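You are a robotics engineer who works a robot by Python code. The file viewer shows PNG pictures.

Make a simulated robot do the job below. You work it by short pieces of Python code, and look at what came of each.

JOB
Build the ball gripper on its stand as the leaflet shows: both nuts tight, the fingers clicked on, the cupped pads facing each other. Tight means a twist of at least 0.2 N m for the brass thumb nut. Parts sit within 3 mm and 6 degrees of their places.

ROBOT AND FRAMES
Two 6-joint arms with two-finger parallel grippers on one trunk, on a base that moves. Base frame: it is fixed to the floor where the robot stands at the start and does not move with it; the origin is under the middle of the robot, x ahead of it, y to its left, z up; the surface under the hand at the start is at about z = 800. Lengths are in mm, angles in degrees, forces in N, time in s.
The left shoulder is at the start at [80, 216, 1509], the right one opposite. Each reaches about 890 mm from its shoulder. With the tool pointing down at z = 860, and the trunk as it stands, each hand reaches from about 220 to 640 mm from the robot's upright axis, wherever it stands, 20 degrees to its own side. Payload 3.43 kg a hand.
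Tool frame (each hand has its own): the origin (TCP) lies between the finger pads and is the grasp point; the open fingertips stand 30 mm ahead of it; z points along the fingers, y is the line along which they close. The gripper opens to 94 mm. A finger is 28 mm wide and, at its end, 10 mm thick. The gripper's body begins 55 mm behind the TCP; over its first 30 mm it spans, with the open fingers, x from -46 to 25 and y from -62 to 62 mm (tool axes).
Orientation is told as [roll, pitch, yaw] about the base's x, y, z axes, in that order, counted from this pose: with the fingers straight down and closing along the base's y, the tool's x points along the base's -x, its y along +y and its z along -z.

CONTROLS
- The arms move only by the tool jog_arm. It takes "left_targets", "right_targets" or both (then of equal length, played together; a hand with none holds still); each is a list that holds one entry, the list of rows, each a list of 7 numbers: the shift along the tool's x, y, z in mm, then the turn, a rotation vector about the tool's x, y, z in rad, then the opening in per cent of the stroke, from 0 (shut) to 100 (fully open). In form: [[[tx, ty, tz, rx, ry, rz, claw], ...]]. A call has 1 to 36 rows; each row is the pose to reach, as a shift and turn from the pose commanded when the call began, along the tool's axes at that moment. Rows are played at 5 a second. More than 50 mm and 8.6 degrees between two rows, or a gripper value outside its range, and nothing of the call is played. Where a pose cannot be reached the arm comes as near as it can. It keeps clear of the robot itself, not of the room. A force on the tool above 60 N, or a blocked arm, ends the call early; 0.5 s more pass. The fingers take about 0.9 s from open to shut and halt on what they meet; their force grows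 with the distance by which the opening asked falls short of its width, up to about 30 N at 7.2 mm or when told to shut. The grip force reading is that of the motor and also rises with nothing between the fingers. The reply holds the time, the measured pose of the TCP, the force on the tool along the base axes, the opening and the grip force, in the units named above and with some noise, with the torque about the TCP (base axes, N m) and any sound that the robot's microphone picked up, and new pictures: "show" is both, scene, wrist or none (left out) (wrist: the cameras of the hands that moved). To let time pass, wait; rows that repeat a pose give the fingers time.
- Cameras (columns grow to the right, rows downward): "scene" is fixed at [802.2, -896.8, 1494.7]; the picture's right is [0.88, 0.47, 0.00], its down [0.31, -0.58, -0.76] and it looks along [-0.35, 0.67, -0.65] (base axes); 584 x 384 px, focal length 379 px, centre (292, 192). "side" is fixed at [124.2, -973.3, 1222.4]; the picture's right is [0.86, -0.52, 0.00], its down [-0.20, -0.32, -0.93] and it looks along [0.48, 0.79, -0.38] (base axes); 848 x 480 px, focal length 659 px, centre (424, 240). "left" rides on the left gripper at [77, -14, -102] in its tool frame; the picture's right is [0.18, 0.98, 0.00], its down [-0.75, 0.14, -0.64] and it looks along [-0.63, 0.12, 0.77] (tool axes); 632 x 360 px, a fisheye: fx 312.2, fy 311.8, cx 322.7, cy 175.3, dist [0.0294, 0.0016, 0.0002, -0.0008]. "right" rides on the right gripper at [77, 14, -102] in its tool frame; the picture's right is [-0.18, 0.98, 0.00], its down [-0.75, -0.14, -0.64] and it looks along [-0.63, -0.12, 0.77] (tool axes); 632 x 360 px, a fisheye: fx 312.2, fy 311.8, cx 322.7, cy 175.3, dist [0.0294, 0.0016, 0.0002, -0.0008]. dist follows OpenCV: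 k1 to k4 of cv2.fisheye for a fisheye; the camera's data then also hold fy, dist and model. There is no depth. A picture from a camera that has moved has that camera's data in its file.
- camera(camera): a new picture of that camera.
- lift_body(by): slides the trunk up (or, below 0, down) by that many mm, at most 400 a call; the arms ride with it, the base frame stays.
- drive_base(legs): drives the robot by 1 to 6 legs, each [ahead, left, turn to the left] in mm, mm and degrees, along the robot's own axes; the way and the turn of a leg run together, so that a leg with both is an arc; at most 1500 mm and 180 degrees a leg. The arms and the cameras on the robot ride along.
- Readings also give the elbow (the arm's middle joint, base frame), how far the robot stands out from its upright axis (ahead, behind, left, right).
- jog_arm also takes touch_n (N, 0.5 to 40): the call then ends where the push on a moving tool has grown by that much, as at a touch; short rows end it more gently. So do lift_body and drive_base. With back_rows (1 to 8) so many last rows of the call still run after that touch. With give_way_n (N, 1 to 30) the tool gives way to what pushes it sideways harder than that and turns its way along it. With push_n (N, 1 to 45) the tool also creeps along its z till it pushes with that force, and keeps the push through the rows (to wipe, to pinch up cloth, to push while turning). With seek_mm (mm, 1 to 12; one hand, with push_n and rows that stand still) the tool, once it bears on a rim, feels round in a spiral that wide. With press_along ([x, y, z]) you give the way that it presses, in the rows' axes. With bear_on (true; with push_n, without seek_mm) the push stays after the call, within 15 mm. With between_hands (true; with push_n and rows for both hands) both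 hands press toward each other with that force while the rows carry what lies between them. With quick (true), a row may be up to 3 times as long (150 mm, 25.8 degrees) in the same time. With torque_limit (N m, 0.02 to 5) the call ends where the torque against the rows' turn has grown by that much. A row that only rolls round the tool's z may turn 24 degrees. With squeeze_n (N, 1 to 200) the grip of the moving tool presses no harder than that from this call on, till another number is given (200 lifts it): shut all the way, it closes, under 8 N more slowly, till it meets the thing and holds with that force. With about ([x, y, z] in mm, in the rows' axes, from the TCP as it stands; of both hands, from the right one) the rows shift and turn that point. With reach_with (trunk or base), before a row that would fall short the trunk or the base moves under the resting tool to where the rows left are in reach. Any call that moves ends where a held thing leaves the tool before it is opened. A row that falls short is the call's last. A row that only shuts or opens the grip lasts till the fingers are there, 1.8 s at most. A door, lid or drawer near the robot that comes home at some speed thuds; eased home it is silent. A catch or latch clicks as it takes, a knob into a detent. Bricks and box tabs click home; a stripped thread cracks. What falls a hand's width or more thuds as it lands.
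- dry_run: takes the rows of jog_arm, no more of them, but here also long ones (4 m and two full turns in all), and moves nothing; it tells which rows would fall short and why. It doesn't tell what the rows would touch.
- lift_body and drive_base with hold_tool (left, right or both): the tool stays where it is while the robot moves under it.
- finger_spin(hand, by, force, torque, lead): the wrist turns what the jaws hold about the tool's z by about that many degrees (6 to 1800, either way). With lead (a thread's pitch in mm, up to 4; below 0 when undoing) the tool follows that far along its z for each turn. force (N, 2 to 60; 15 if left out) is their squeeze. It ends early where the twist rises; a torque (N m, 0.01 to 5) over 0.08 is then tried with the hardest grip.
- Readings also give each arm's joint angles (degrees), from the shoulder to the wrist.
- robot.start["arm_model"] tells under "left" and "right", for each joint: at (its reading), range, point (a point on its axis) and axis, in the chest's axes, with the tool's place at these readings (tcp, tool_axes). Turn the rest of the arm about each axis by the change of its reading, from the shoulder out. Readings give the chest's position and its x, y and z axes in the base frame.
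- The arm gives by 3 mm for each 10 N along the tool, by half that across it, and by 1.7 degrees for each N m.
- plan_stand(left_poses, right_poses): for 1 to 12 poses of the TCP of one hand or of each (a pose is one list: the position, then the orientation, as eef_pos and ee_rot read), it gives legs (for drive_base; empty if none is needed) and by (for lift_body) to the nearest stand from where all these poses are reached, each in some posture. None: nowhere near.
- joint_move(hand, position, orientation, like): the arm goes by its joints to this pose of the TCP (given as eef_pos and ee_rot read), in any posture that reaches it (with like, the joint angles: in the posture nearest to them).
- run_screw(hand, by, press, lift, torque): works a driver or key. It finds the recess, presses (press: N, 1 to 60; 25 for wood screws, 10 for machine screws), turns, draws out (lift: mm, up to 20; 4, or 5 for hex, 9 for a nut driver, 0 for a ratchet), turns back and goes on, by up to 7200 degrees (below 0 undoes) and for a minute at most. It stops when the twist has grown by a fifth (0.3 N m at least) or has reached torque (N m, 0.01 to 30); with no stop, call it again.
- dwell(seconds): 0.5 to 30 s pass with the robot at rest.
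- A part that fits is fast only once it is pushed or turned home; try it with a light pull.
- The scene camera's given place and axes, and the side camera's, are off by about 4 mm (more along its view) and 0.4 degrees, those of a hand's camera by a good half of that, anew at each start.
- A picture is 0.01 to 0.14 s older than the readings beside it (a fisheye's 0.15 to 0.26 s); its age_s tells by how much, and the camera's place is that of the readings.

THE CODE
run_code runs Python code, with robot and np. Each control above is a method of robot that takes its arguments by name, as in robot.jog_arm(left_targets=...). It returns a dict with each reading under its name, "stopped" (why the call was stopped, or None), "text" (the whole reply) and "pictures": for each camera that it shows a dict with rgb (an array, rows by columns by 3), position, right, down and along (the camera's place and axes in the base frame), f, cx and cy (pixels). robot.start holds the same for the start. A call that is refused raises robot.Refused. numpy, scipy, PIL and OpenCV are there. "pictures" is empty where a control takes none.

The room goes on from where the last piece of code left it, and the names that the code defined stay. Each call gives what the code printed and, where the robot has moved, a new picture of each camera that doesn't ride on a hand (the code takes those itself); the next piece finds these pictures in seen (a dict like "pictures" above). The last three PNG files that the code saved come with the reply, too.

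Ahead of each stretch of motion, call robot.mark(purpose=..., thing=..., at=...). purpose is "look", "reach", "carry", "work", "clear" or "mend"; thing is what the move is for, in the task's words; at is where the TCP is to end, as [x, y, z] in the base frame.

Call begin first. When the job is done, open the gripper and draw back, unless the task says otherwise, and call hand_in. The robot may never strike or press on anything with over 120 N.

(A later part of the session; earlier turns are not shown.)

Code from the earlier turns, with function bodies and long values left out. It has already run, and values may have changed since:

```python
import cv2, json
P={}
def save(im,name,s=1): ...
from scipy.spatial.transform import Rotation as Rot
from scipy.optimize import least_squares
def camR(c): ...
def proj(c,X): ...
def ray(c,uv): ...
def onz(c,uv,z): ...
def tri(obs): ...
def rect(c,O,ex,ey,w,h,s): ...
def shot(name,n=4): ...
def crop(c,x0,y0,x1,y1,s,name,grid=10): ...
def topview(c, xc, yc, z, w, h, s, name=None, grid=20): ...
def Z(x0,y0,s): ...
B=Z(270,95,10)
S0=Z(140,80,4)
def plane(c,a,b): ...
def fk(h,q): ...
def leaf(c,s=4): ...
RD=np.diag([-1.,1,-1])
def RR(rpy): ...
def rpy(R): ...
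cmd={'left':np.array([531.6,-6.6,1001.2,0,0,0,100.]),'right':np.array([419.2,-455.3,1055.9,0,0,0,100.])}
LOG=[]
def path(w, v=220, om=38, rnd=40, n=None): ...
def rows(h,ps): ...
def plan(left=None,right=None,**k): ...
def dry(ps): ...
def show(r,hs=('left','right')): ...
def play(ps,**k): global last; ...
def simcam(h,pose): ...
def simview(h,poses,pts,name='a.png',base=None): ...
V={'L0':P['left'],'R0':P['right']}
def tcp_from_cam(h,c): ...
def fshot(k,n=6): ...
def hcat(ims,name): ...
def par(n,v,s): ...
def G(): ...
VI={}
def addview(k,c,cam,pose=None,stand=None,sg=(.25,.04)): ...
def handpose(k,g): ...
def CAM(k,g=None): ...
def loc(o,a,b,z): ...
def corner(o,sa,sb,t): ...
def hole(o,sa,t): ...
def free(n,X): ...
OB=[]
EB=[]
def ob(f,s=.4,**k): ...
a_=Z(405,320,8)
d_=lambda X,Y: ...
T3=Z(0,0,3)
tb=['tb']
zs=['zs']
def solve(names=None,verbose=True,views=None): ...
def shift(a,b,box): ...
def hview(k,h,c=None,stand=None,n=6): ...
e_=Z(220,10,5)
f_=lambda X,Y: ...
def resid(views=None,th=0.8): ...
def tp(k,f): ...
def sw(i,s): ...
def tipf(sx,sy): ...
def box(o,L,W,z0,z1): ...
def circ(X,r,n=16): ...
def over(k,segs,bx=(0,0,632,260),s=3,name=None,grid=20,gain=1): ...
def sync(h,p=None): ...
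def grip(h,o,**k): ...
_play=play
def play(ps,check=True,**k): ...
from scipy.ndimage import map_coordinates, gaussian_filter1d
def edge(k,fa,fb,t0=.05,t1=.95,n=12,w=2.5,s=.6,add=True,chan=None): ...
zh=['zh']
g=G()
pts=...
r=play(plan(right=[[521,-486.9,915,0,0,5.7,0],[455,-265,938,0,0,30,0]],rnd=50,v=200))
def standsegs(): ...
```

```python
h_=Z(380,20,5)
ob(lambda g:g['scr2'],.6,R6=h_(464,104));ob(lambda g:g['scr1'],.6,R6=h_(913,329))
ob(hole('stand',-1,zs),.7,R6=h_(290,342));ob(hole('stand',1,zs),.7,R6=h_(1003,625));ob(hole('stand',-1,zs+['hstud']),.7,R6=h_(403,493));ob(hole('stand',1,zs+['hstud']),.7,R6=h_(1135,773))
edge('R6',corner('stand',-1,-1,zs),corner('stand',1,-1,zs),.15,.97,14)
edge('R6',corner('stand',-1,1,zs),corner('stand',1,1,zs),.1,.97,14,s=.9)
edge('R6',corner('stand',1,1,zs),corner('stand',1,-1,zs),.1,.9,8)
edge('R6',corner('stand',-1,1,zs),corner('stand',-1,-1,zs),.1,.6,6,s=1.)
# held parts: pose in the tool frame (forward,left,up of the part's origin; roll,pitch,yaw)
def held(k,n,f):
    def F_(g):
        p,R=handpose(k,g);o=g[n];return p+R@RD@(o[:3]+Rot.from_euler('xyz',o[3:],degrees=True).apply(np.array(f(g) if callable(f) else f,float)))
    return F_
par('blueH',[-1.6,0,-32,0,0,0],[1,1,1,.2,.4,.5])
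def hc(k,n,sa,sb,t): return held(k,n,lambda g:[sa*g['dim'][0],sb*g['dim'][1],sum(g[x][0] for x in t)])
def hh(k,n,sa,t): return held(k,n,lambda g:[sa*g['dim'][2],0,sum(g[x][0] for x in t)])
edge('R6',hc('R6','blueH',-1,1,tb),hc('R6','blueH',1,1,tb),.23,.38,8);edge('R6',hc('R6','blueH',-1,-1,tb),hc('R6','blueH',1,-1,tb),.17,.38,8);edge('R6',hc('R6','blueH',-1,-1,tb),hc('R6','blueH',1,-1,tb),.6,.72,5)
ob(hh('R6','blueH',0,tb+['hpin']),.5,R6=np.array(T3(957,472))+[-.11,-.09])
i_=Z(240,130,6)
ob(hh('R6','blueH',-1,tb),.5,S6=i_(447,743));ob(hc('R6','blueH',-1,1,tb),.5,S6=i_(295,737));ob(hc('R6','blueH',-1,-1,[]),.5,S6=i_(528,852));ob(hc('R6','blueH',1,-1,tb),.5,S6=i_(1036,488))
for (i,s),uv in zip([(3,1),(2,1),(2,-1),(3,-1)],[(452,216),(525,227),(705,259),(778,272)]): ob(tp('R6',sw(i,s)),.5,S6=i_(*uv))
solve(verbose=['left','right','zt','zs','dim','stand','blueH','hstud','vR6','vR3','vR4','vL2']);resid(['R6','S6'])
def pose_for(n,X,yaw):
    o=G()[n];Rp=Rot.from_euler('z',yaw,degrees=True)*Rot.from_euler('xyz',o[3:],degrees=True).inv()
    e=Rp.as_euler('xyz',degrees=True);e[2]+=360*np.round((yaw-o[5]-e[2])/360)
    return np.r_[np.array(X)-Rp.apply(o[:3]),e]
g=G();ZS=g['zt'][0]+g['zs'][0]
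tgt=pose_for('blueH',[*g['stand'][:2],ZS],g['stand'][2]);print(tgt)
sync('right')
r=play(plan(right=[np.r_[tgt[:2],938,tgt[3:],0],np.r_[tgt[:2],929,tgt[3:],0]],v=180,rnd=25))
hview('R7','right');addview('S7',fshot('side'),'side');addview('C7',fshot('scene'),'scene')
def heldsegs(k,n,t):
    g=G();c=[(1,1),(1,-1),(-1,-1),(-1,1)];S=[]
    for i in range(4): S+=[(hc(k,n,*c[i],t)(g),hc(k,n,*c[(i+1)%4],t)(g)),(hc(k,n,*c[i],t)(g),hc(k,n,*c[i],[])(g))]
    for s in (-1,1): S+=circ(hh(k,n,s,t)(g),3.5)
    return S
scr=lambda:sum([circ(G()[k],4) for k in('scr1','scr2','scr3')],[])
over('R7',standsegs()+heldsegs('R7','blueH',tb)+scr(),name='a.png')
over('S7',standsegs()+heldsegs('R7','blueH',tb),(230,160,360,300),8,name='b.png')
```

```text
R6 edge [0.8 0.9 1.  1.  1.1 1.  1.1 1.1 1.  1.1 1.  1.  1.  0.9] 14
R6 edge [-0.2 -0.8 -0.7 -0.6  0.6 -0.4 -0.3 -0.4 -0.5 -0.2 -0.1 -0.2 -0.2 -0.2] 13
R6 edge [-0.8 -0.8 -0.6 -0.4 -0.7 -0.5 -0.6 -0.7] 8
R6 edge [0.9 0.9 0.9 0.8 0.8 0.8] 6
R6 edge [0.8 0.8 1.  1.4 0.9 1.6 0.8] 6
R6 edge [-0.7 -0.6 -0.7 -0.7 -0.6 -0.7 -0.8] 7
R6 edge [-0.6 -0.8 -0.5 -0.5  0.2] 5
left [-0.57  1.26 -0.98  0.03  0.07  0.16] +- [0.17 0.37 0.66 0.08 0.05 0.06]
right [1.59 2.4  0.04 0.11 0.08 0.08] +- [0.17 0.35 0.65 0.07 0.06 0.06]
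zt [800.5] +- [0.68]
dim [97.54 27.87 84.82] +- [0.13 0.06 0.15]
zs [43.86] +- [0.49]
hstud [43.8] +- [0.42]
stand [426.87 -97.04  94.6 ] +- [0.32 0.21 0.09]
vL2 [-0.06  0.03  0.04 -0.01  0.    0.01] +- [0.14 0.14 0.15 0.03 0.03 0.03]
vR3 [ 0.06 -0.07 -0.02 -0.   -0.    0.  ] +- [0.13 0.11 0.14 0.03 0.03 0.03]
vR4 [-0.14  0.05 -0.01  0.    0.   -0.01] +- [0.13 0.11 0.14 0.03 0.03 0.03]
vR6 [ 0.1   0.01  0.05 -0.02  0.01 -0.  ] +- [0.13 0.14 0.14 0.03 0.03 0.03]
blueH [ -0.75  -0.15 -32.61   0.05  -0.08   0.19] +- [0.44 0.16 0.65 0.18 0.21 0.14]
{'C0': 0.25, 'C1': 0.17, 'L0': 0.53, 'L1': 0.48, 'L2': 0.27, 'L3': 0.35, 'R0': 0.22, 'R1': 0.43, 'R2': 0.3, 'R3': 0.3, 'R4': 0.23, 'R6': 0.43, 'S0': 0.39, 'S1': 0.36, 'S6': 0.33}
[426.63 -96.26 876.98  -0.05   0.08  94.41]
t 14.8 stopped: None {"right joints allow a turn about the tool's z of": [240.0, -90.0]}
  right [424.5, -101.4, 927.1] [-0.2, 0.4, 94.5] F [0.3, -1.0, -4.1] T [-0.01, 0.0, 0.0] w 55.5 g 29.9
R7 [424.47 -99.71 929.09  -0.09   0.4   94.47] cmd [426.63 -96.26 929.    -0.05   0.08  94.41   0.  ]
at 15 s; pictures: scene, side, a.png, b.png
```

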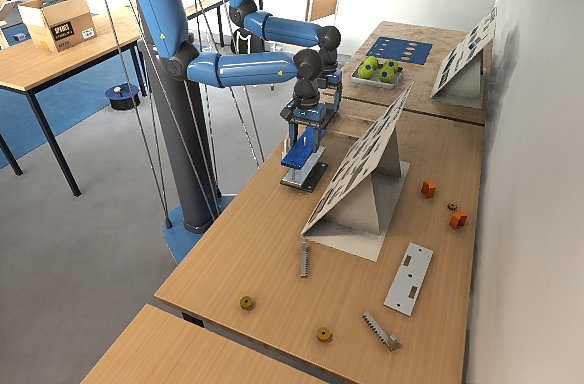

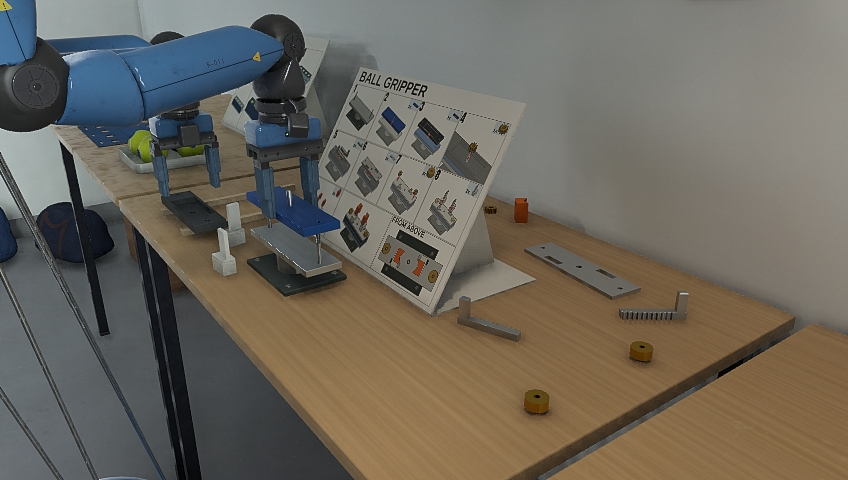

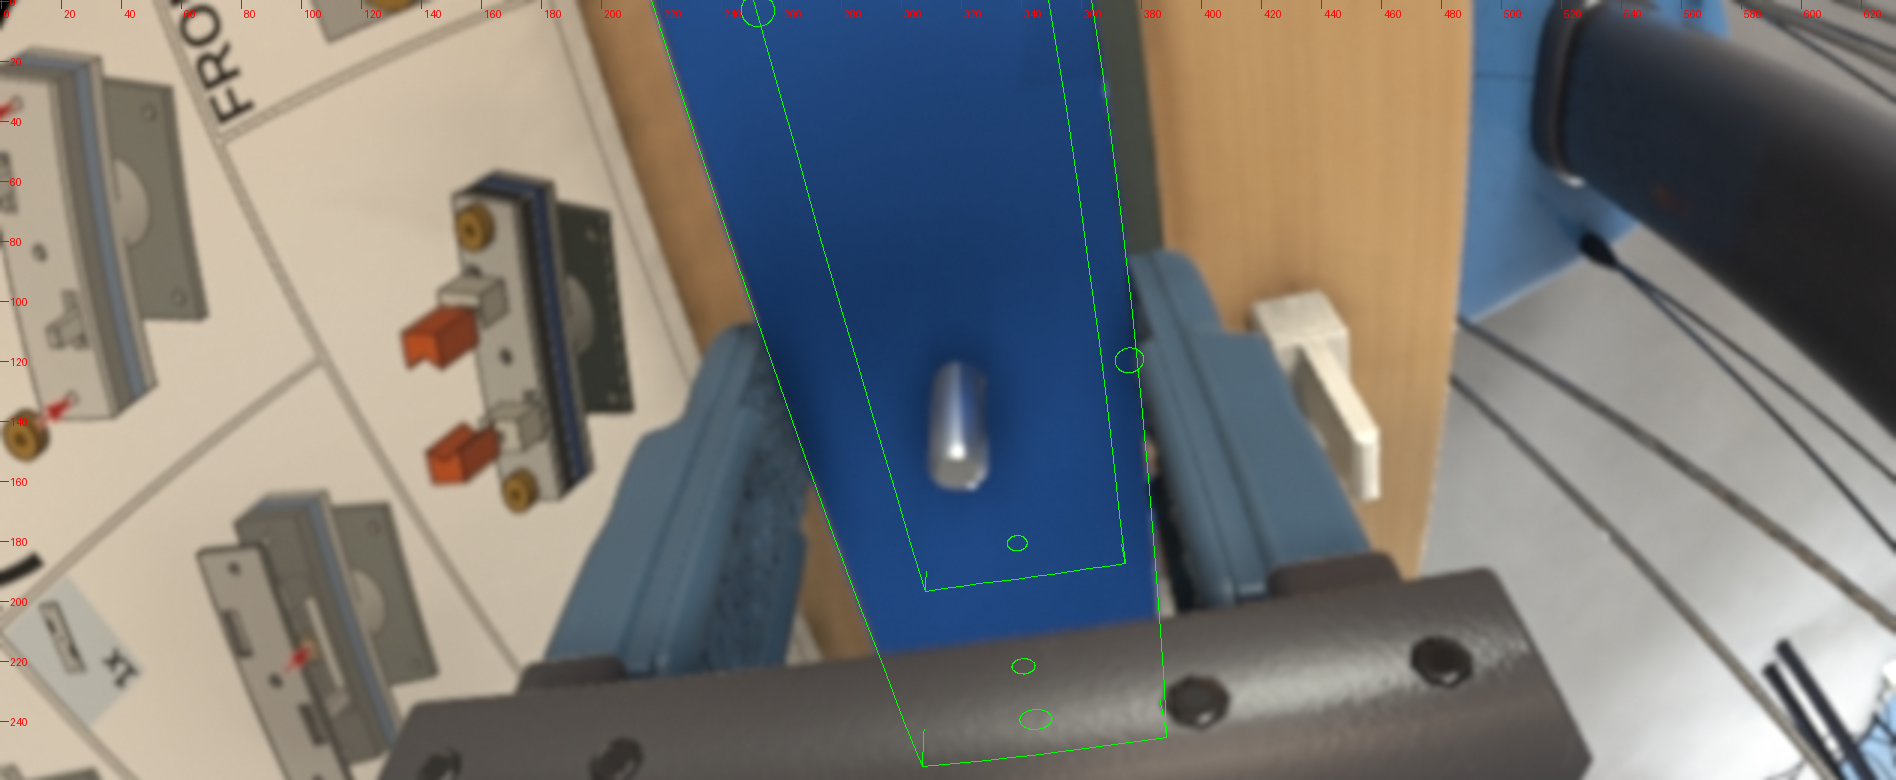

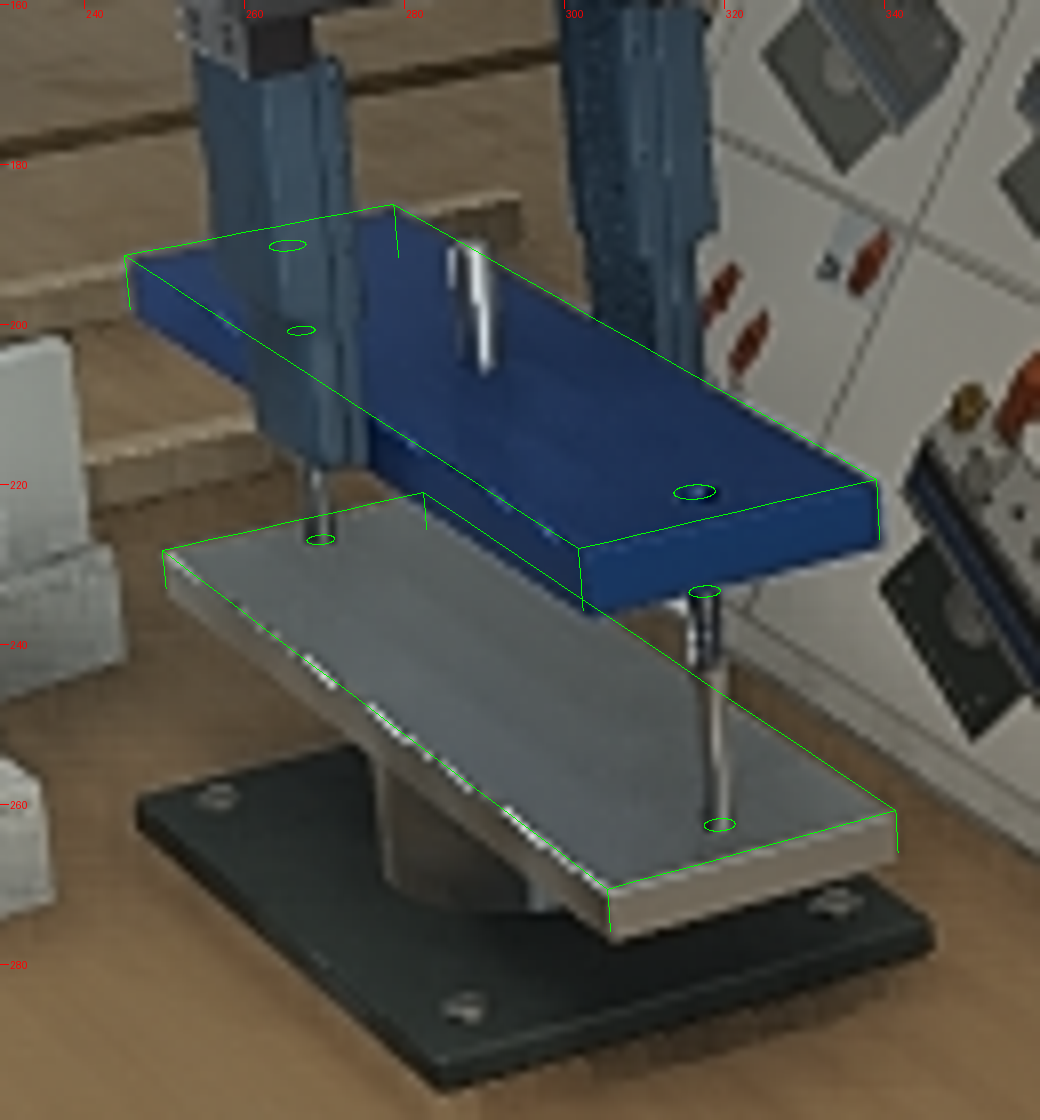

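```python
save(leaf(V['S7'],3),'c.png')
def fine(h,t,o=None,n=3,**k):
    sync(h);r=play(plan(**{h:[np.r_[t[:6],cmd[h][6] if o is None else o]]},n=n),check=False,**k)
    p=sync(h);print('   true',p,'err',p-np.array(t[:6]));return p-np.array(t[:6])
t=tgt.copy();t[2]=925
e=fine('right',t)
```

```text
t 15.7 stopped: None {"right joints allow a turn about the tool's z of": [240.0, -90.0]}
  right [427.2, -96.6, 924.6] [0.0, -0.1, 94.4] F [-0.4, 0.2, -3.8] T [0.0, 0.02, 0.04] w 55.5 g 30.0
   true [428.48 -97.2  926.01   0.05  -0.02  94.39] err [ 1.85 -0.94  1.01  0.1  -0.09 -0.02]
at 16 s; pictures: scene, side, c.png
```

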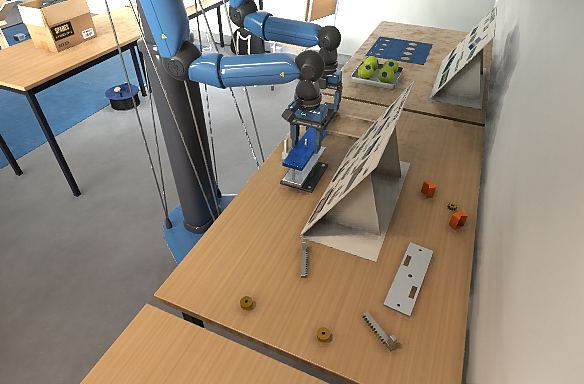

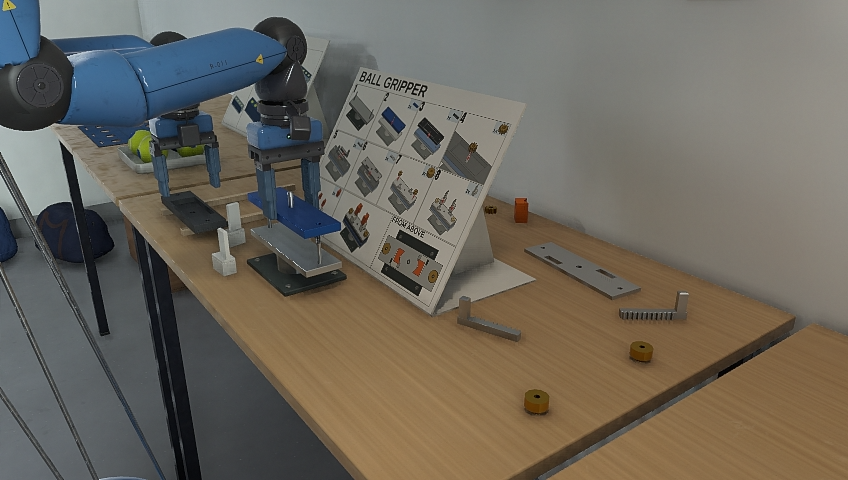

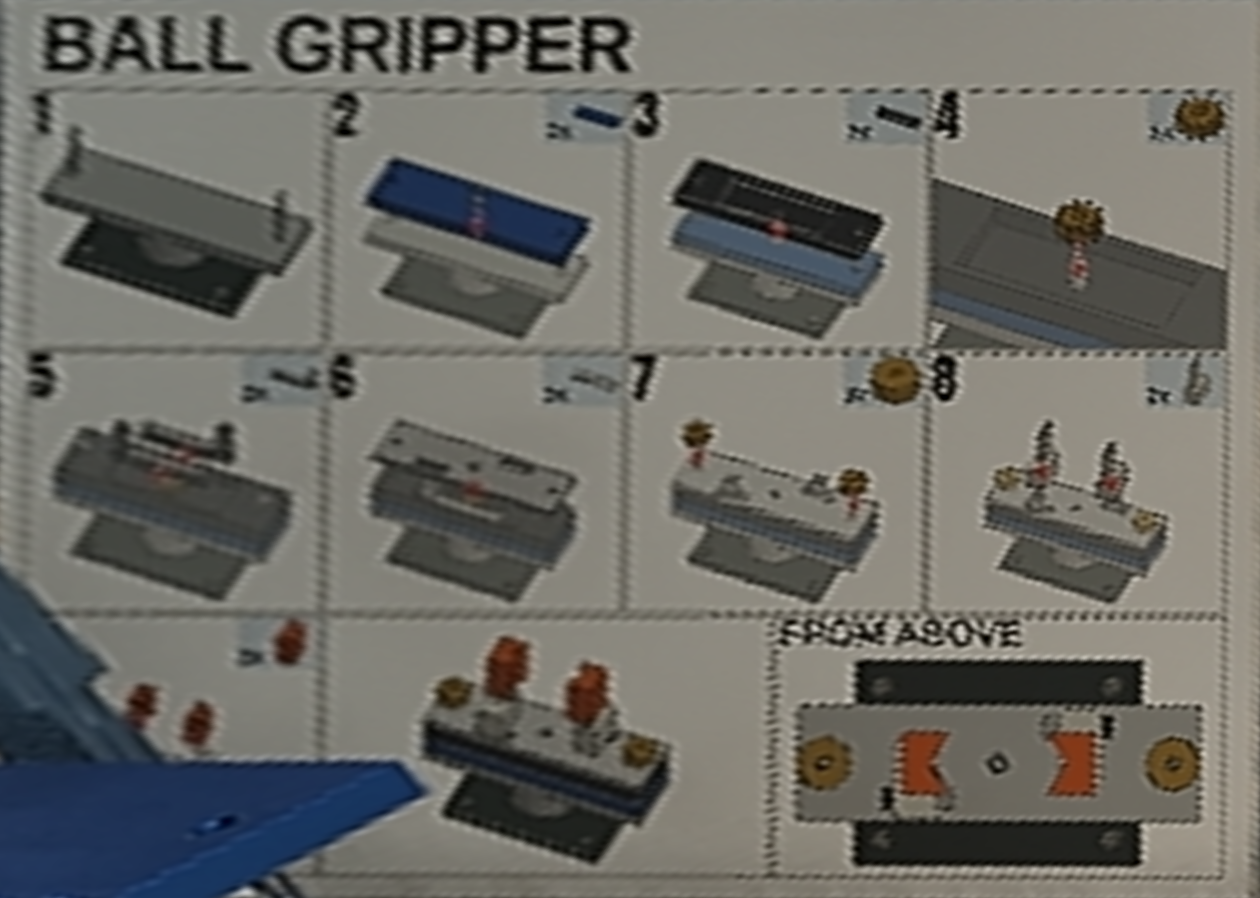

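```python
hview('R8','right');addview('S8',fshot('side'),'side');addview('C8',fshot('scene'),'scene')
gray=lambda c:cv2.cvtColor(c['rgb'],cv2.COLOR_RGB2GRAY)
LO=G()['lbl'];a=np.radians(4.6);lex=np.array([np.sin(a),-np.cos(a),0]);lup=np.array([.5*np.cos(a),.5*np.sin(a),.866]);ln=np.cross(lex,lup)
def onleaf(c,uv):
    d=ray(c,uv);return c['position']+d*((LO-c['position'])@ln)/(d@ln)
m=np.zeros((360,632),np.uint8);cv2.fillPoly(m,[np.array([[8,8],[185,8],[215,110],[160,210],[110,250],[8,250]])],255)
p0=cv2.goodFeaturesToTrack(gray(V['R7']),60,.03,8,mask=m)
ex_=np.array([[[420,102]],[[439,98]],[[457,163]],[[455,145]],[[531,83]],[[524,58]],[[590,222]],[[594,215]]],np.float32)
p0=np.vstack([p0,ex_]);p1,st,_=cv2.calcOpticalFlowPyrLK(gray(V['R7']),gray(V['R8']),p0,None,winSize=(13,13))
c7=CAM('R7');X=[onleaf(c7,p[0]) for p in p0[:-8]]+[onz(c7,p[0],z) for p,z in zip(ex_,[800,800,870,870,300,300,0,0])];X=np.array(X)
def camat(h,pose):
    VI['_']=(h,np.array(pose[:6]),None);V['_']=P[h];g=G();g['v_']=np.zeros(6);return CAM('_',g)
s=least_squares(lambda q:(proj(camat('right',q),X)-p1[:,0]).ravel(),VI['R7'][1],loss='soft_l1',f_scale=.2)
print('visual',s.x,s.x-VI['R7'][1],np.median(np.abs(s.fun)))
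print('cam',VI['R8'][1]-VI['R7'][1])
for c_m,r_ in LOG: print(c_m['right'][:6],np.array(r_['right_eef_pos']),fk('right',r_['right_joint angles'])[0]+r_['chest position'],r_['chest position'])
print(shift(V['S7'],V['S8'],(300,212,342,236)),proj(CAM('S7'),hh('R8','blueH',-1,tb)(G()))-proj(CAM('S7'),hh('R7','blueH',-1,tb)(G())))
over('S8',standsegs()+heldsegs('R8','blueH',tb),(230,160,360,300),8,name='b.png')
```

```text
R8 [428.48 -97.2  926.01   0.05  -0.02  94.39] cmd [428.48 -97.2  926.01   0.05  -0.02  94.39   0.  ]
visual [427.01 -96.07 924.04   0.2   -0.06  94.45] [ 2.54  3.63 -5.05  0.29 -0.46 -0.02] 0.062083804074916316
cam [ 4.01  2.51 -3.08  0.14 -0.41 -0.09]
[ 428.3 -483.5  905.     0.     0.     5.5] [ 428.6 -485.2  904. ] [ 428.1  -483.82  904.92] [0.4, 0.1, 1509.2]
[ 521.5 -486.8  862.     0.     0.     5.7] [ 520.  -486.8  861.4] [ 519.95 -486.11  862.42] [0.2, 0.1, 1509.2]
[ 521.   -486.9   832.      0.      0.      5.74] [ 521.2 -487.   857.2] [ 521.77 -487.11  858.32] [0.4, 0.1, 1509.6]
[ 522.51 -486.86  832.15    0.     -0.03    5.71] [ 522.4 -487.3  832.2] [ 521.34 -487.23  831.99] [0.5, -0.0, 1483.4]
[ 455. -265.  938.    0.    0.   30.] [ 455.  -263.2  938.4] [ 453.06 -262.1   937.66] [0.2, 0.5, 1482.8]
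[426.63 -96.26 929.    -0.05   0.08  94.41] [ 424.5 -101.4  927.1] [424.85 -99.27 927.99] [-0.0, 0.9, 1482.8]
[426.63 -96.26 925.    -0.05   0.08  94.41] [427.2 -96.6 924.6] [427.45 -95.75 924.  ] [-0.0, 1.0, 1482.8]
[0.22 1.68] [2.02 1.45]
at 16 s; pictures: b.png
```

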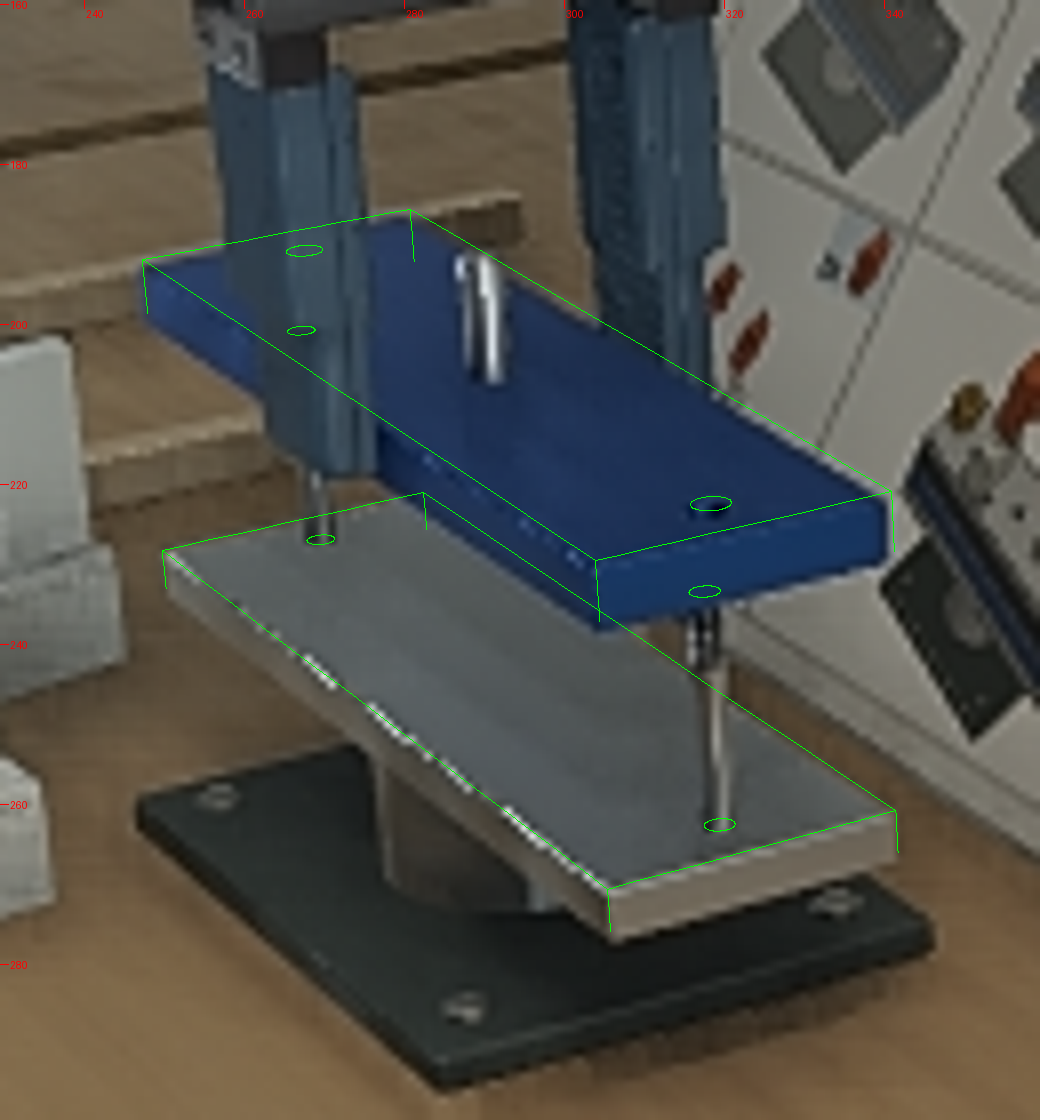

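```python
def fkpose(h,r):
    p,R,_=fk(h,r[h+'_joint angles']);Cx=np.array(r['chest axes']).T;u,s_,vt=np.linalg.svd(Cx@R)
    return np.r_[Cx@p+r['chest position'],rpy(u@vt)]
for c_m,r_ in LOG: print(r_['right_joint angles'],r_['chest axes'],fkpose('right',r_),r_['right_ee_rot'])
for c_m,r_ in LOG: print(r_['left_joint angles'],fkpose('left',r_),r_['left_eef_pos'],r_['left_ee_rot'])
print(fkpose('left',robot.start),fkpose('right',robot.start))
```

```text
[37.6, 14.2, 0.0, 72.1, -0.1, -86.3, -43.2] [[1.0, 0.0, -0.0002], [0.0, 1.0, 0.0], [0.0002, 0.0, 1.0]] [ 427.98 -483.82  904.84   -0.08    0.07    5.61] [0.0, 0.2, 5.5]
[31.6, 37.7, 0.0, 25.1, 0.0, -62.8, -37.2] [[1.0, 0.0, -0.0001], [0.0, 1.0, 0.0001], [0.0001, -0.0001, 1.0]] [ 519.89 -486.05  862.32   -0.01   -0.01    5.6 ] [-0.1, 0.0, 5.6]
[31.6, 43.9, 0.0, 11.4, 0.0, -55.2, -37.3] [[1.0, 0.0, -0.0002], [0.0, 1.0, 0.0001], [0.0002, -0.0001, 1.0]] [ 521.64 -487.05  858.17   -0.07   -0.08    5.7 ] [-0.1, 0.0, 5.7]
[31.6, 43.7, 0.0, 11.8, -0.1, -55.5, -37.2] [[1.0, 0.0, -0.0001], [0.0, 1.0, 0.0], [0.0001, 0.0, 1.0]] [ 521.27 -487.23  831.94   -0.08    0.04    5.66] [-0.1, 0.1, 5.7]
[7.3, 3.2, 0.0, 96.9, 0.2, -100.2, -37.2] [[1.0, 0.0, -0.0007], [0.0, 1.0, 0.0004], [0.0007, -0.0004, 1.0]] [ 452.67 -261.88  937.24    0.24   -0.02   29.94] [0.2, 0.1, 30.0]
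[-18.7, 1.1, 0.0, 97.6, -0.4, -98.6, -75.9] [[1.0, 0.0, -0.0005], [0.0, 1.0, 0.0002], [0.0005, -0.0002, 1.0]] [424.57 -99.16 927.76  -0.18   0.36  94.54] [-0.2, 0.4, 94.5]
[-18.8, 1.7, 0.0, 96.2, 0.1, -97.9, -75.7] [[1.0, 0.0, -0.0005], [0.0, 1.0, 0.0], [0.0005, 0.0, 1.0]] [427.17 -95.75 923.79   0.04  -0.09  94.51] [0.0, -0.1, 94.4]
[-32.2, 1.0, 0.0, 104.3, -0.2, -105.2, 10.4] [384.88  24.67 990.81   0.17  -0.14 -21.75] [386.6, 25.0, 989.3] [0.1, -0.2, -21.8]
[-2.4, -13.6, 0.0, 104.8, 0.1, -91.2, -83.1] [348.69 204.17 913.17  -0.01  -0.1  -85.5 ] [349.2, 204.0, 913.1] [0.0, 0.0, -85.3]
[-2.4, -13.5, 0.0, 104.7, 0.1, -91.2, -83.0] [349.46 204.14 913.45  -0.01  -0.1  -85.4 ] [349.5, 204.0, 913.1] [0.0, 0.0, -85.3]
[-2.4, -13.6, 0.0, 104.9, 0.1, -91.3, -83.0] [349.04 204.   887.9   -0.01  -0.11 -85.4 ] [350.4, 204.6, 887.9] [0.0, 0.0, -85.3]
[-2.4, -13.6, 0.0, 104.9, 0.1, -91.3, -83.0] [348.39 204.74 887.18  -0.04  -0.08 -85.4 ] [350.8, 204.3, 887.8] [0.0, 0.0, -85.3]
[-2.4, -13.6, 0.0, 104.9, 0.1, -91.3, -83.0] [348.3  205.02 887.2   -0.03  -0.09 -85.4 ] [350.7, 204.5, 887.8] [0.0, 0.0, -85.3]
[-2.4, -13.6, 0.0, 104.9, 0.1, -91.3, -83.0] [348.3  205.   887.16  -0.03  -0.1  -85.4 ] [350.7, 204.6, 887.7] [0.0, 0.0, -85.3]
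[ 531.06   -6.04 1000.54    0.04    0.09    0.  ] [ 418.75 -455.18 1055.49    0.05    0.08    0.  ]
at 16 s; pictures: none, as the robot has not moved
```

```python
def best(h,r,c=None):
    c=c or robot.camera(camera=h)['pictures'][h]
    a=fkpose(h,r);b=tcp_from_cam(h,c);d=np.r_[r[h+'_eef_pos'],r[h+'_ee_rot']]
    for x in (b,d): x[5]+=360*np.round((a[5]-x[5])/360)
    w=np.array([[.7]*3+[.4]*3,[.15]*3+[.35]*3,[.15]*3+[.25]*3])
    return w[0]*a+w[1]*b+w[2]*d
def hview(k,h,c=None,stand=None,n=6,r=None):
    c=c or shot(h,n);p=best(h,r or last,c);addview(k,c,h,p,stand,(.35,.04));print(k,p,'cmd',cmd[h]);return p
def sync(h,p=None):
    if p is None: p=best(h,last)
    p=np.array(p,float);p[5]+=360*np.round((cmd[h][5]-p[5])/360);cmd[h][:6]=p[:6];return p
for k,r_ in dict(L0=robot.start,R0=robot.start,L1=LOG[0][1],L2=LOG[0][1],R1=LOG[0][1],R2=LOG[0][1],L3=LOG[1][1],R3=LOG[1][1],R4=LOG[2][1],R5=LOG[3][1],R6=LOG[4][1],R7=LOG[5][1],R8=LOG[6][1]).items():
    hview(k,'left' if k[0]=='L' else 'right',V[k],r=r_)
solve(verbose=['stand'])
H=lambda sa,sb,t:hc('R8','blueH',sa,sb,t)
edge('S8',H(-1,-1,tb),H(1,-1,tb),.03,.3,8,s=.4);edge('S8',H(1,1,tb),H(1,-1,tb),.05,.25,4,s=.4);edge('S8',H(-1,1,[]),H(-1,-1,[]),.05,.95,10,s=.4);edge('S8',H(-1,1,[]),H(1,1,[]),.03,.4,8,s=.4);edge('S8',H(-1,1,[]),H(1,1,[]),.8,.97,4,s=.4)
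edge('S8',H(-1,-1,tb),H(-1,-1,[]),.3,.7,3,s=.3);edge('S8',H(1,1,tb),H(1,1,[]),.3,.7,3,s=.3)
par('ts',-8,2);zb=['zs','ts'];K=lambda sa,sb,t:corner('stand',sa,sb,t)
edge('S1',K(-1,-1,zs),K(1,-1,zs),.05,.95,14,w=1.5,s=.4);edge('S1',K(1,1,zs),K(1,-1,zs),.1,.9,8,w=1.5,s=.4);edge('S1',K(-1,1,zb),K(-1,-1,zb),.05,.85,8,s=.4);edge('S1',K(-1,1,zb),K(1,1,zb),.03,.4,8,s=.4)
solve(verbose=['left','right','zt','zs','dim','stand','blueH','hstud','vR6','vR8','vR3','vR4','vL2','tb','ts'])
g=G();ZS=g['zt'][0]+g['zs'][0];tgt=pose_for('blueH',[*g['stand'][:2],ZS],g['stand'][2])
def vpose(k):
    p,R=handpose(k,G());return np.r_[p,rpy(R)]
print(tgt,vpose('R8'))
hcat([over('S8',standsegs()+heldsegs('R8','blueH',tb),(235,175,355,290),8),over('C8',standsegs()+heldsegs('R8','blueH',tb),(270,120,340,195),11)],'b.png')
```

```text
L0 [ 531.51   -6.4  1000.33   -0.      0.01   -0.  ] cmd [350.03 203.96 887.97  -0.14  -0.07 -85.37  85.  ]
R0 [ 418.87 -455.07 1055.37   -0.05    0.04   -0.  ] cmd [428.48 -97.2  926.01   0.05  -0.02  94.39   0.  ]
L1 [385.3   24.77 990.38   0.14  -0.12 -21.74] cmd [350.03 203.96 887.97  -0.14  -0.07 -85.37  85.  ]
L2 [385.32  24.77 990.38   0.13  -0.13 -21.74] cmd [350.03 203.96 887.97  -0.14  -0.07 -85.37  85.  ]
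R1 [ 428.   -484.03  904.66   -0.04    0.07    5.59] cmd [428.48 -97.2  926.01   0.05  -0.02  94.39   0.  ]
R2 [ 428.   -484.02  904.68   -0.04    0.07    5.59] cmd [428.48 -97.2  926.01   0.05  -0.02  94.39   0.  ]
L3 [348.84 204.2  913.02  -0.02  -0.08 -85.43] cmd [350.03 203.96 887.97  -0.14  -0.07 -85.37  85.  ]
R3 [ 519.87 -486.19  862.25   -0.07   -0.01    5.6 ] cmd [428.48 -97.2  926.01   0.05  -0.02  94.39   0.  ]
R4 [ 521.56 -487.09  857.77   -0.08   -0.05    5.66] cmd [428.48 -97.2  926.01   0.05  -0.02  94.39   0.  ]
R5 [ 521.63 -487.19  832.03   -0.06    0.05    5.69] cmd [428.48 -97.2  926.01   0.05  -0.02  94.39   0.  ]
R6 [ 453.1  -262.08  937.44    0.25    0.02   29.92] cmd [428.48 -97.2  926.01   0.05  -0.02  94.39   0.  ]
R7 [424.55 -99.58 927.86  -0.15   0.38  94.51] cmd [428.48 -97.2  926.01   0.05  -0.02  94.39   0.  ]
R8 [427.37 -96.1  924.24   0.03  -0.07  94.44] cmd [428.48 -97.2  926.01   0.05  -0.02  94.39   0.  ]
stand [426.72 -97.2   94.64] +- [0.38 0.27 0.09]
{'C0': 0.25, 'C1': 0.17, 'L0': 0.41, 'L1': 0.42, 'L2': 0.24, 'L3': 0.36, 'R0': 0.19, 'R1': 0.31, 'R2': 0.29, 'R3': 0.29, 'R4': 0.22, 'R6': 0.41, 'S0': 0.41, 'S1': 0.33, 'S6': 0.32}
S8 edge [0.4 0.5 0.4 0.5 0.5 0.6 0.5 0.5] 8
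S8 edge [-0.2 -0.2 -0.4 -0.3] 4
S8 edge [0.2 0.3 0.4 0.  0.2 0.2 0.2 0.2 0.3 0.2] 10
S8 edge [0.5 0.5 0.4 0.4 0.4 0.4 0.4 0.4] 8
S8 edge [0.4 0.4 0.5 0.4] 4
S8 edge [-0.5 -0.5 -0.4] 3
S8 edge [-0.7 -0.6 -0.6] 3
S1 edge [-0.3 -0.3 -0.3 -0.3  0.1  1.3 -0.2 -0.2 -0.2 -0.2 -0.1  0.   0.  -0.1] 13
S1 edge [ 0.   0.1  0.   0.2  0.5  0.  -0.1 -0.1] 8
S1 edge [1.3 1.3 1.4 1.4 1.3 1.3 1.1 1.3] 8
S1 edge: few
left [-0.69  1.38 -0.89 -0.02 -0.02  0.19] +- [0.17 0.37 0.62 0.09 0.06 0.06]
right [ 1.4   2.48 -0.13  0.06  0.01  0.05] +- [0.18 0.36 0.6  0.08 0.07 0.07]
zt [800.83] +- [0.66]
dim [97.54 27.83 84.79] +- [0.14 0.06 0.16]
tb [11.16] +- [0.23]
zs [44.01] +- [0.4]
hstud [43.91] +- [0.41]
stand [426.38 -97.23  94.63] +- [0.3  0.26 0.09]
vL2 [-0.17  0.01  0.07 -0.01  0.    0.02] +- [0.27 0.28 0.31 0.04 0.04 0.04]
vR3 [ 0.19 -0.17  0.32 -0.01 -0.01  0.01] +- [0.25 0.2  0.26 0.04 0.04 0.04]
vR4 [-0.53 -0.16 -0.53  0.    0.   -0.02] +- [0.25 0.2  0.27 0.04 0.04 0.04]
vR6 [ 0.2   0.17  0.26 -0.03  0.01 -0.  ] +- [0.23 0.28 0.26 0.04 0.04 0.04]
blueH [ -1.04  -0.08 -32.42   0.06  -0.15   0.2 ] +- [0.36 0.15 0.59 0.16 0.11 0.1 ]
vR8 [ 0.3  -0.05  0.12  0.   -0.   -0.  ] +- [0.29 0.34 0.27 0.04 0.04 0.04]
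ts [-9.82] +- [0.31]
{'C0': 0.25, 'C1': 0.17, 'L0': 0.4, 'L1': 0.43, 'L2': 0.23, 'L3': 0.39, 'R0': 0.19, 'R1': 0.36, 'R2': 0.31, 'R3': 0.3, 'R4': 0.23, 'R6': 0.43, 'S0': 0.4, 'S1': 0.25, 'S6': 0.31, 'S8': 0.09}
[426.18 -96.12 877.26  -0.06   0.15  94.43] [427.67 -96.14 924.37   0.03  -0.07  94.44]
at 16 s; pictures: b.png
```

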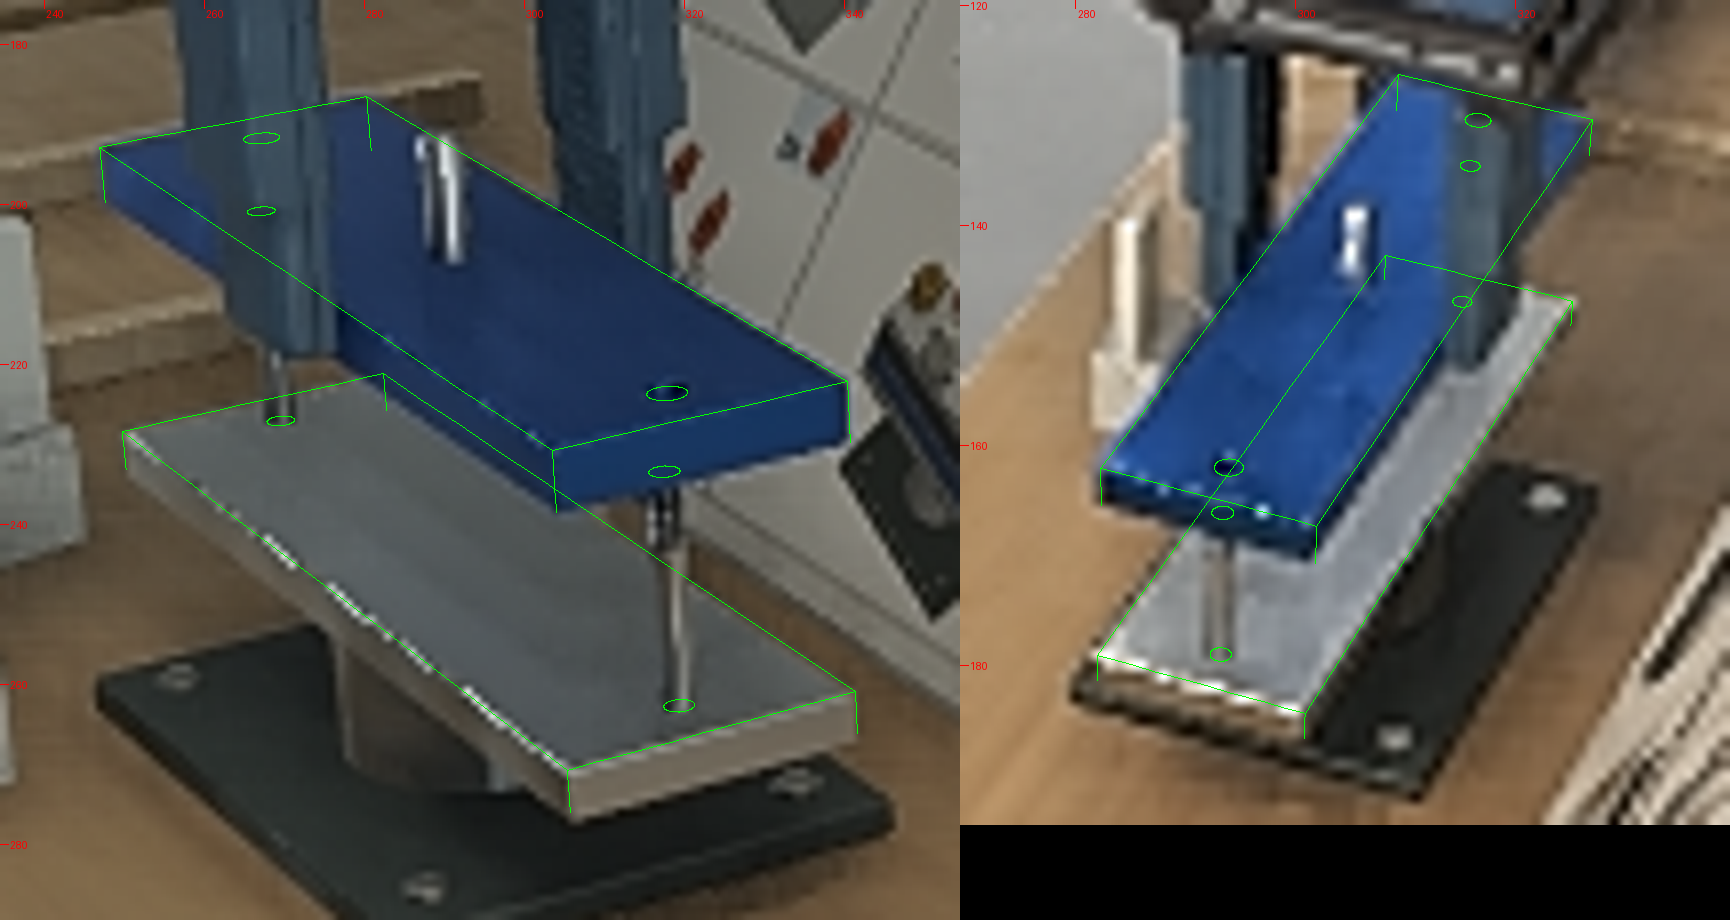

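```python
sync('right',vpose('R8'))
def line(h,pts,o=None):
    out=[]
    for p in pts:
        q=cmd[h].copy();q[:len(p)]=p
        if o is not None:q[6]=o
        out.append(q)
    return {h:np.array(out)}
x,y=426.45,-96.15
r=play(line('right',[[x,y,z] for z in (923.5,922.3,921,919.5,918,916,913,909,904,899,894,889,885,881,878.5,877,875.5)]),touch_n=3.5)
print(best('right',r))
crop(fshot('side'),235,175,355,290,8,'b.png')
```

```text
t 18.2 stopped: stopped in row 10 (right hand): the force on the tool changed by as much as was asked; the commanded pose now lies on the row's line, as far along as the tool got {"right joints allow a turn about the tool's z of": [240.0, -90.0], 'stopped in row 10 (right hand)': "the force on the tool changed by as much as was asked; the commanded pose now lies on the row's line, as far along as the tool got"}
  right [428.1, -97.0, 908.2] [0.0, -0.1, 94.4] F [-0.4, -0.7, -2.8] T [0.15, 0.03, 0.02] w 55.5 g 30.2
[427.79 -97.91 908.4    0.05  -0.08  94.4 ]
at 18 s; pictures: scene, side, b.png
```

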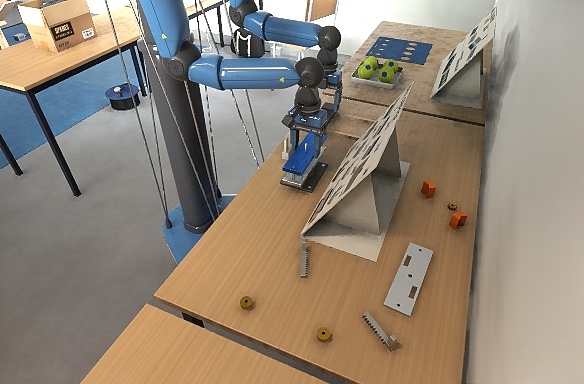

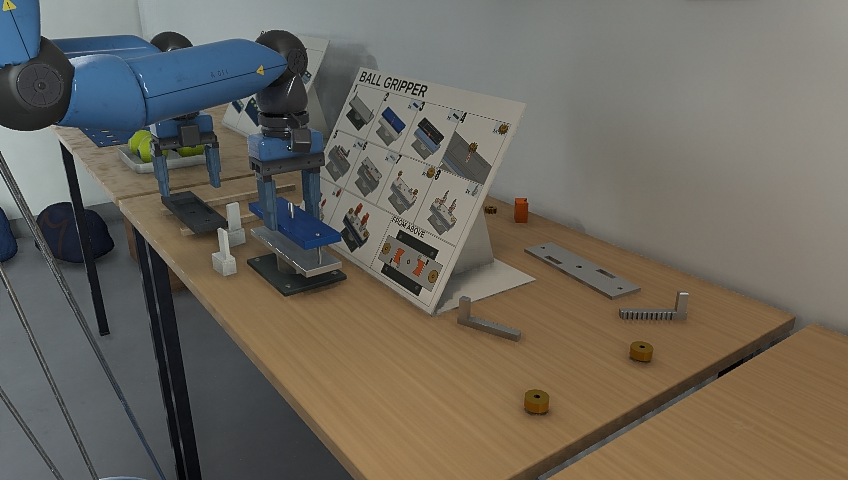

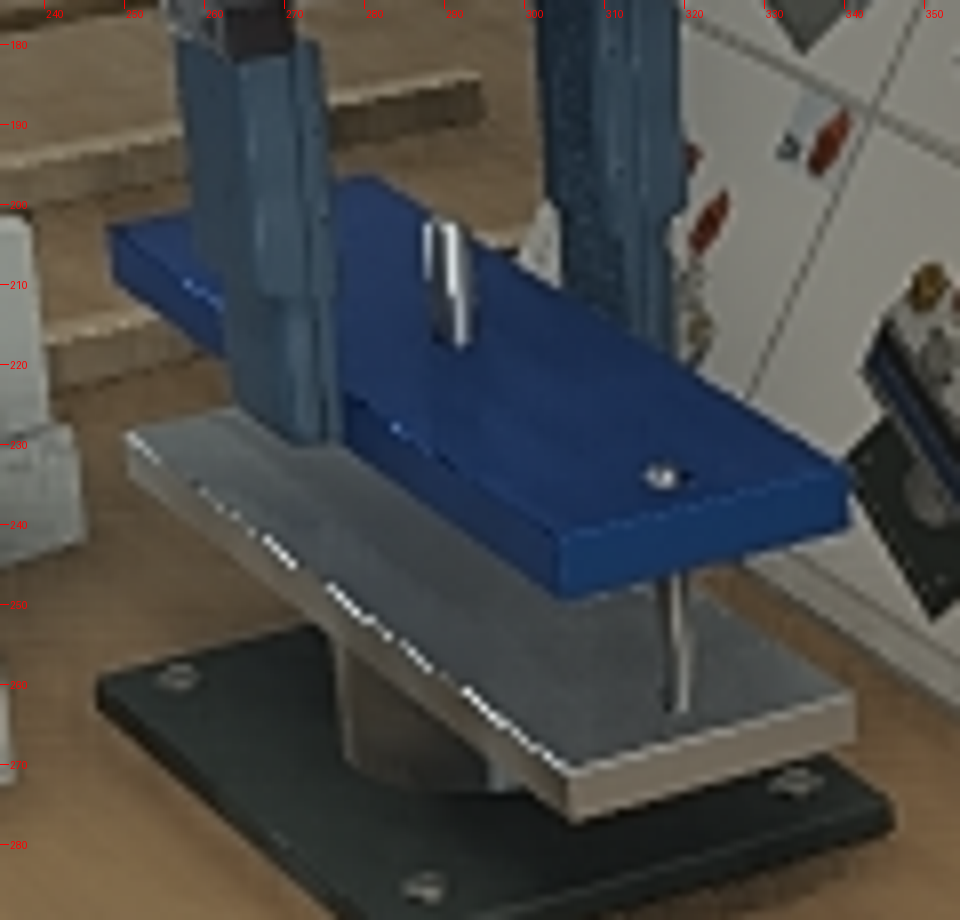

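```python
hview('R9','right');print(fkpose('right',last))
p=sync('right');x,y=p[0]-.3,p[1]+.3
r=play(line('right',[[x,y,z] for z in (906,902,897,892,887,883,880,878,876.5,875,874)]),touch_n=9)
hview('R10','right');print(fkpose('right',last));addview('S10',fshot('side'),'side')
over('S10',standsegs()+heldsegs('R10','blueH',tb),(235,175,355,290),8,name='b.png')
```

```text
R9 [427.79 -97.91 908.4    0.05  -0.08  94.4 ] cmd [428.1 -97.  908.2   0.   -0.1  94.4   0. ]
[427.76 -98.27 908.39   0.04  -0.09  94.41]
t 19.4 stopped: stopped in row 3 (right hand): the force on the tool changed by as much as was asked; the commanded pose now lies on the row's line, as far along as the tool got {"right joints allow a turn about the tool's z of": [240.0, -90.0], 'stopped in row 3 (right hand)': "the force on the tool changed by as much as was asked; the commanded pose now lies on the row's line, as far along as the tool got"}
  right [428.1, -97.0, 908.2] [0.1, -0.1, 94.4] F [-0.3, 0.2, -2.0] T [0.14, 0.02, 0.04] w 55.5 g 29.8
R10 [428.14 -97.77 908.51   0.08  -0.08  94.4 ] cmd [428.1 -97.  908.2   0.1  -0.1  94.4   0. ]
[428.27 -98.07 908.55   0.03  -0.09  94.41]
at 19 s; pictures: scene, side, b.png
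```

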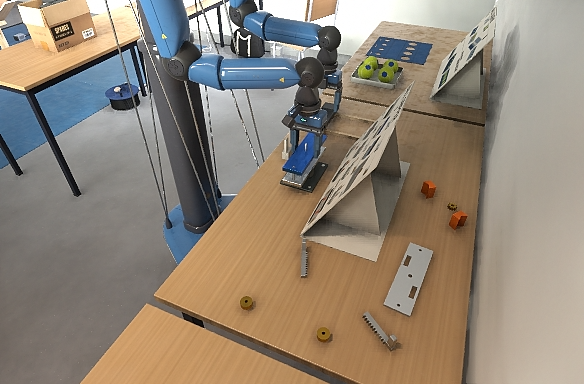

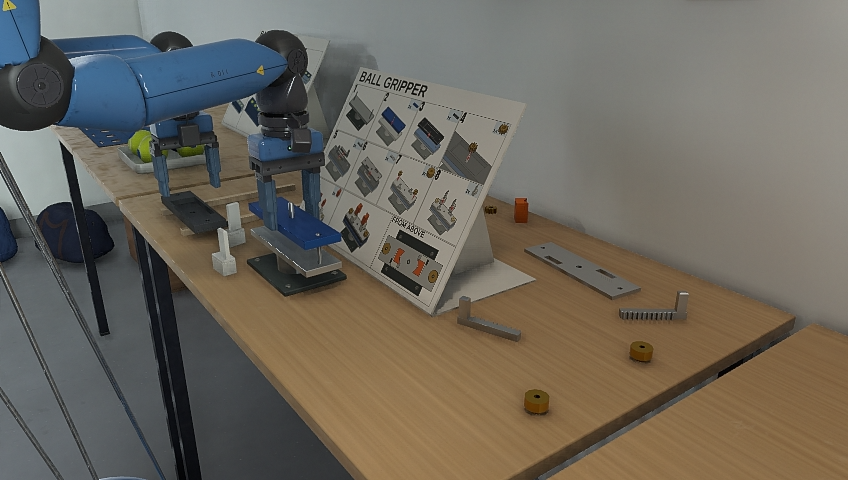

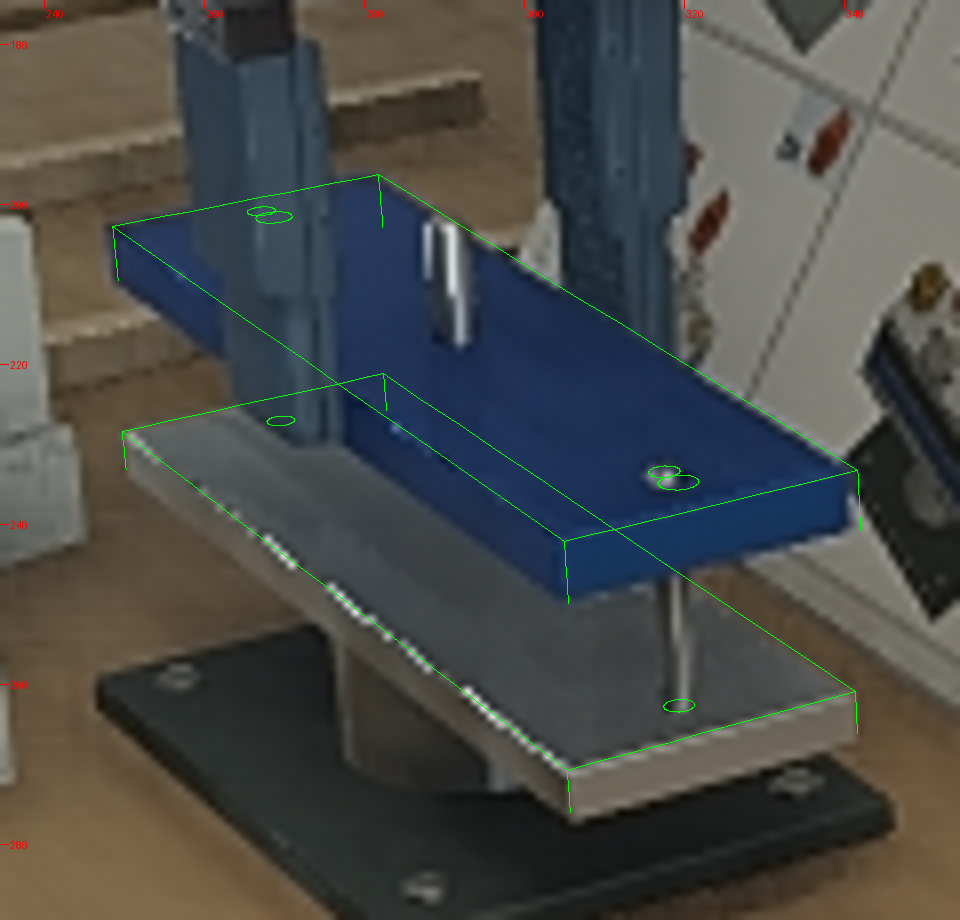

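```python
p=sync('right');x,y=p[0]-1.3,p[1]+1.3
r=play(line('right',[[p[0]-.7,p[1]+.7,908.7],[x,y,908.5],[x,y,907.3]]))
print(best('right',last),fkpose('right',last))
s=fshot('side');print(shift(V['S10'],s,(300,222,342,246)))
crop(s,235,175,355,290,8,'b.png')
```

```text
t 20.2 stopped: None {"right joints allow a turn about the tool's z of": [240.0, -90.0]}
  right [425.2, -96.2, 907.0] [0.0, 0.0, 94.4] F [1.0, -1.3, -3.1] T [-0.07, 0.01, 0.0] w 55.5 g 29.6
[426.3  -96.81 906.84  -0.01   0.01  94.38] [426.41 -97.24 906.7    0.01  -0.    94.39]
[-1.18  0.64]
at 20 s; pictures: scene, side, b.png
```

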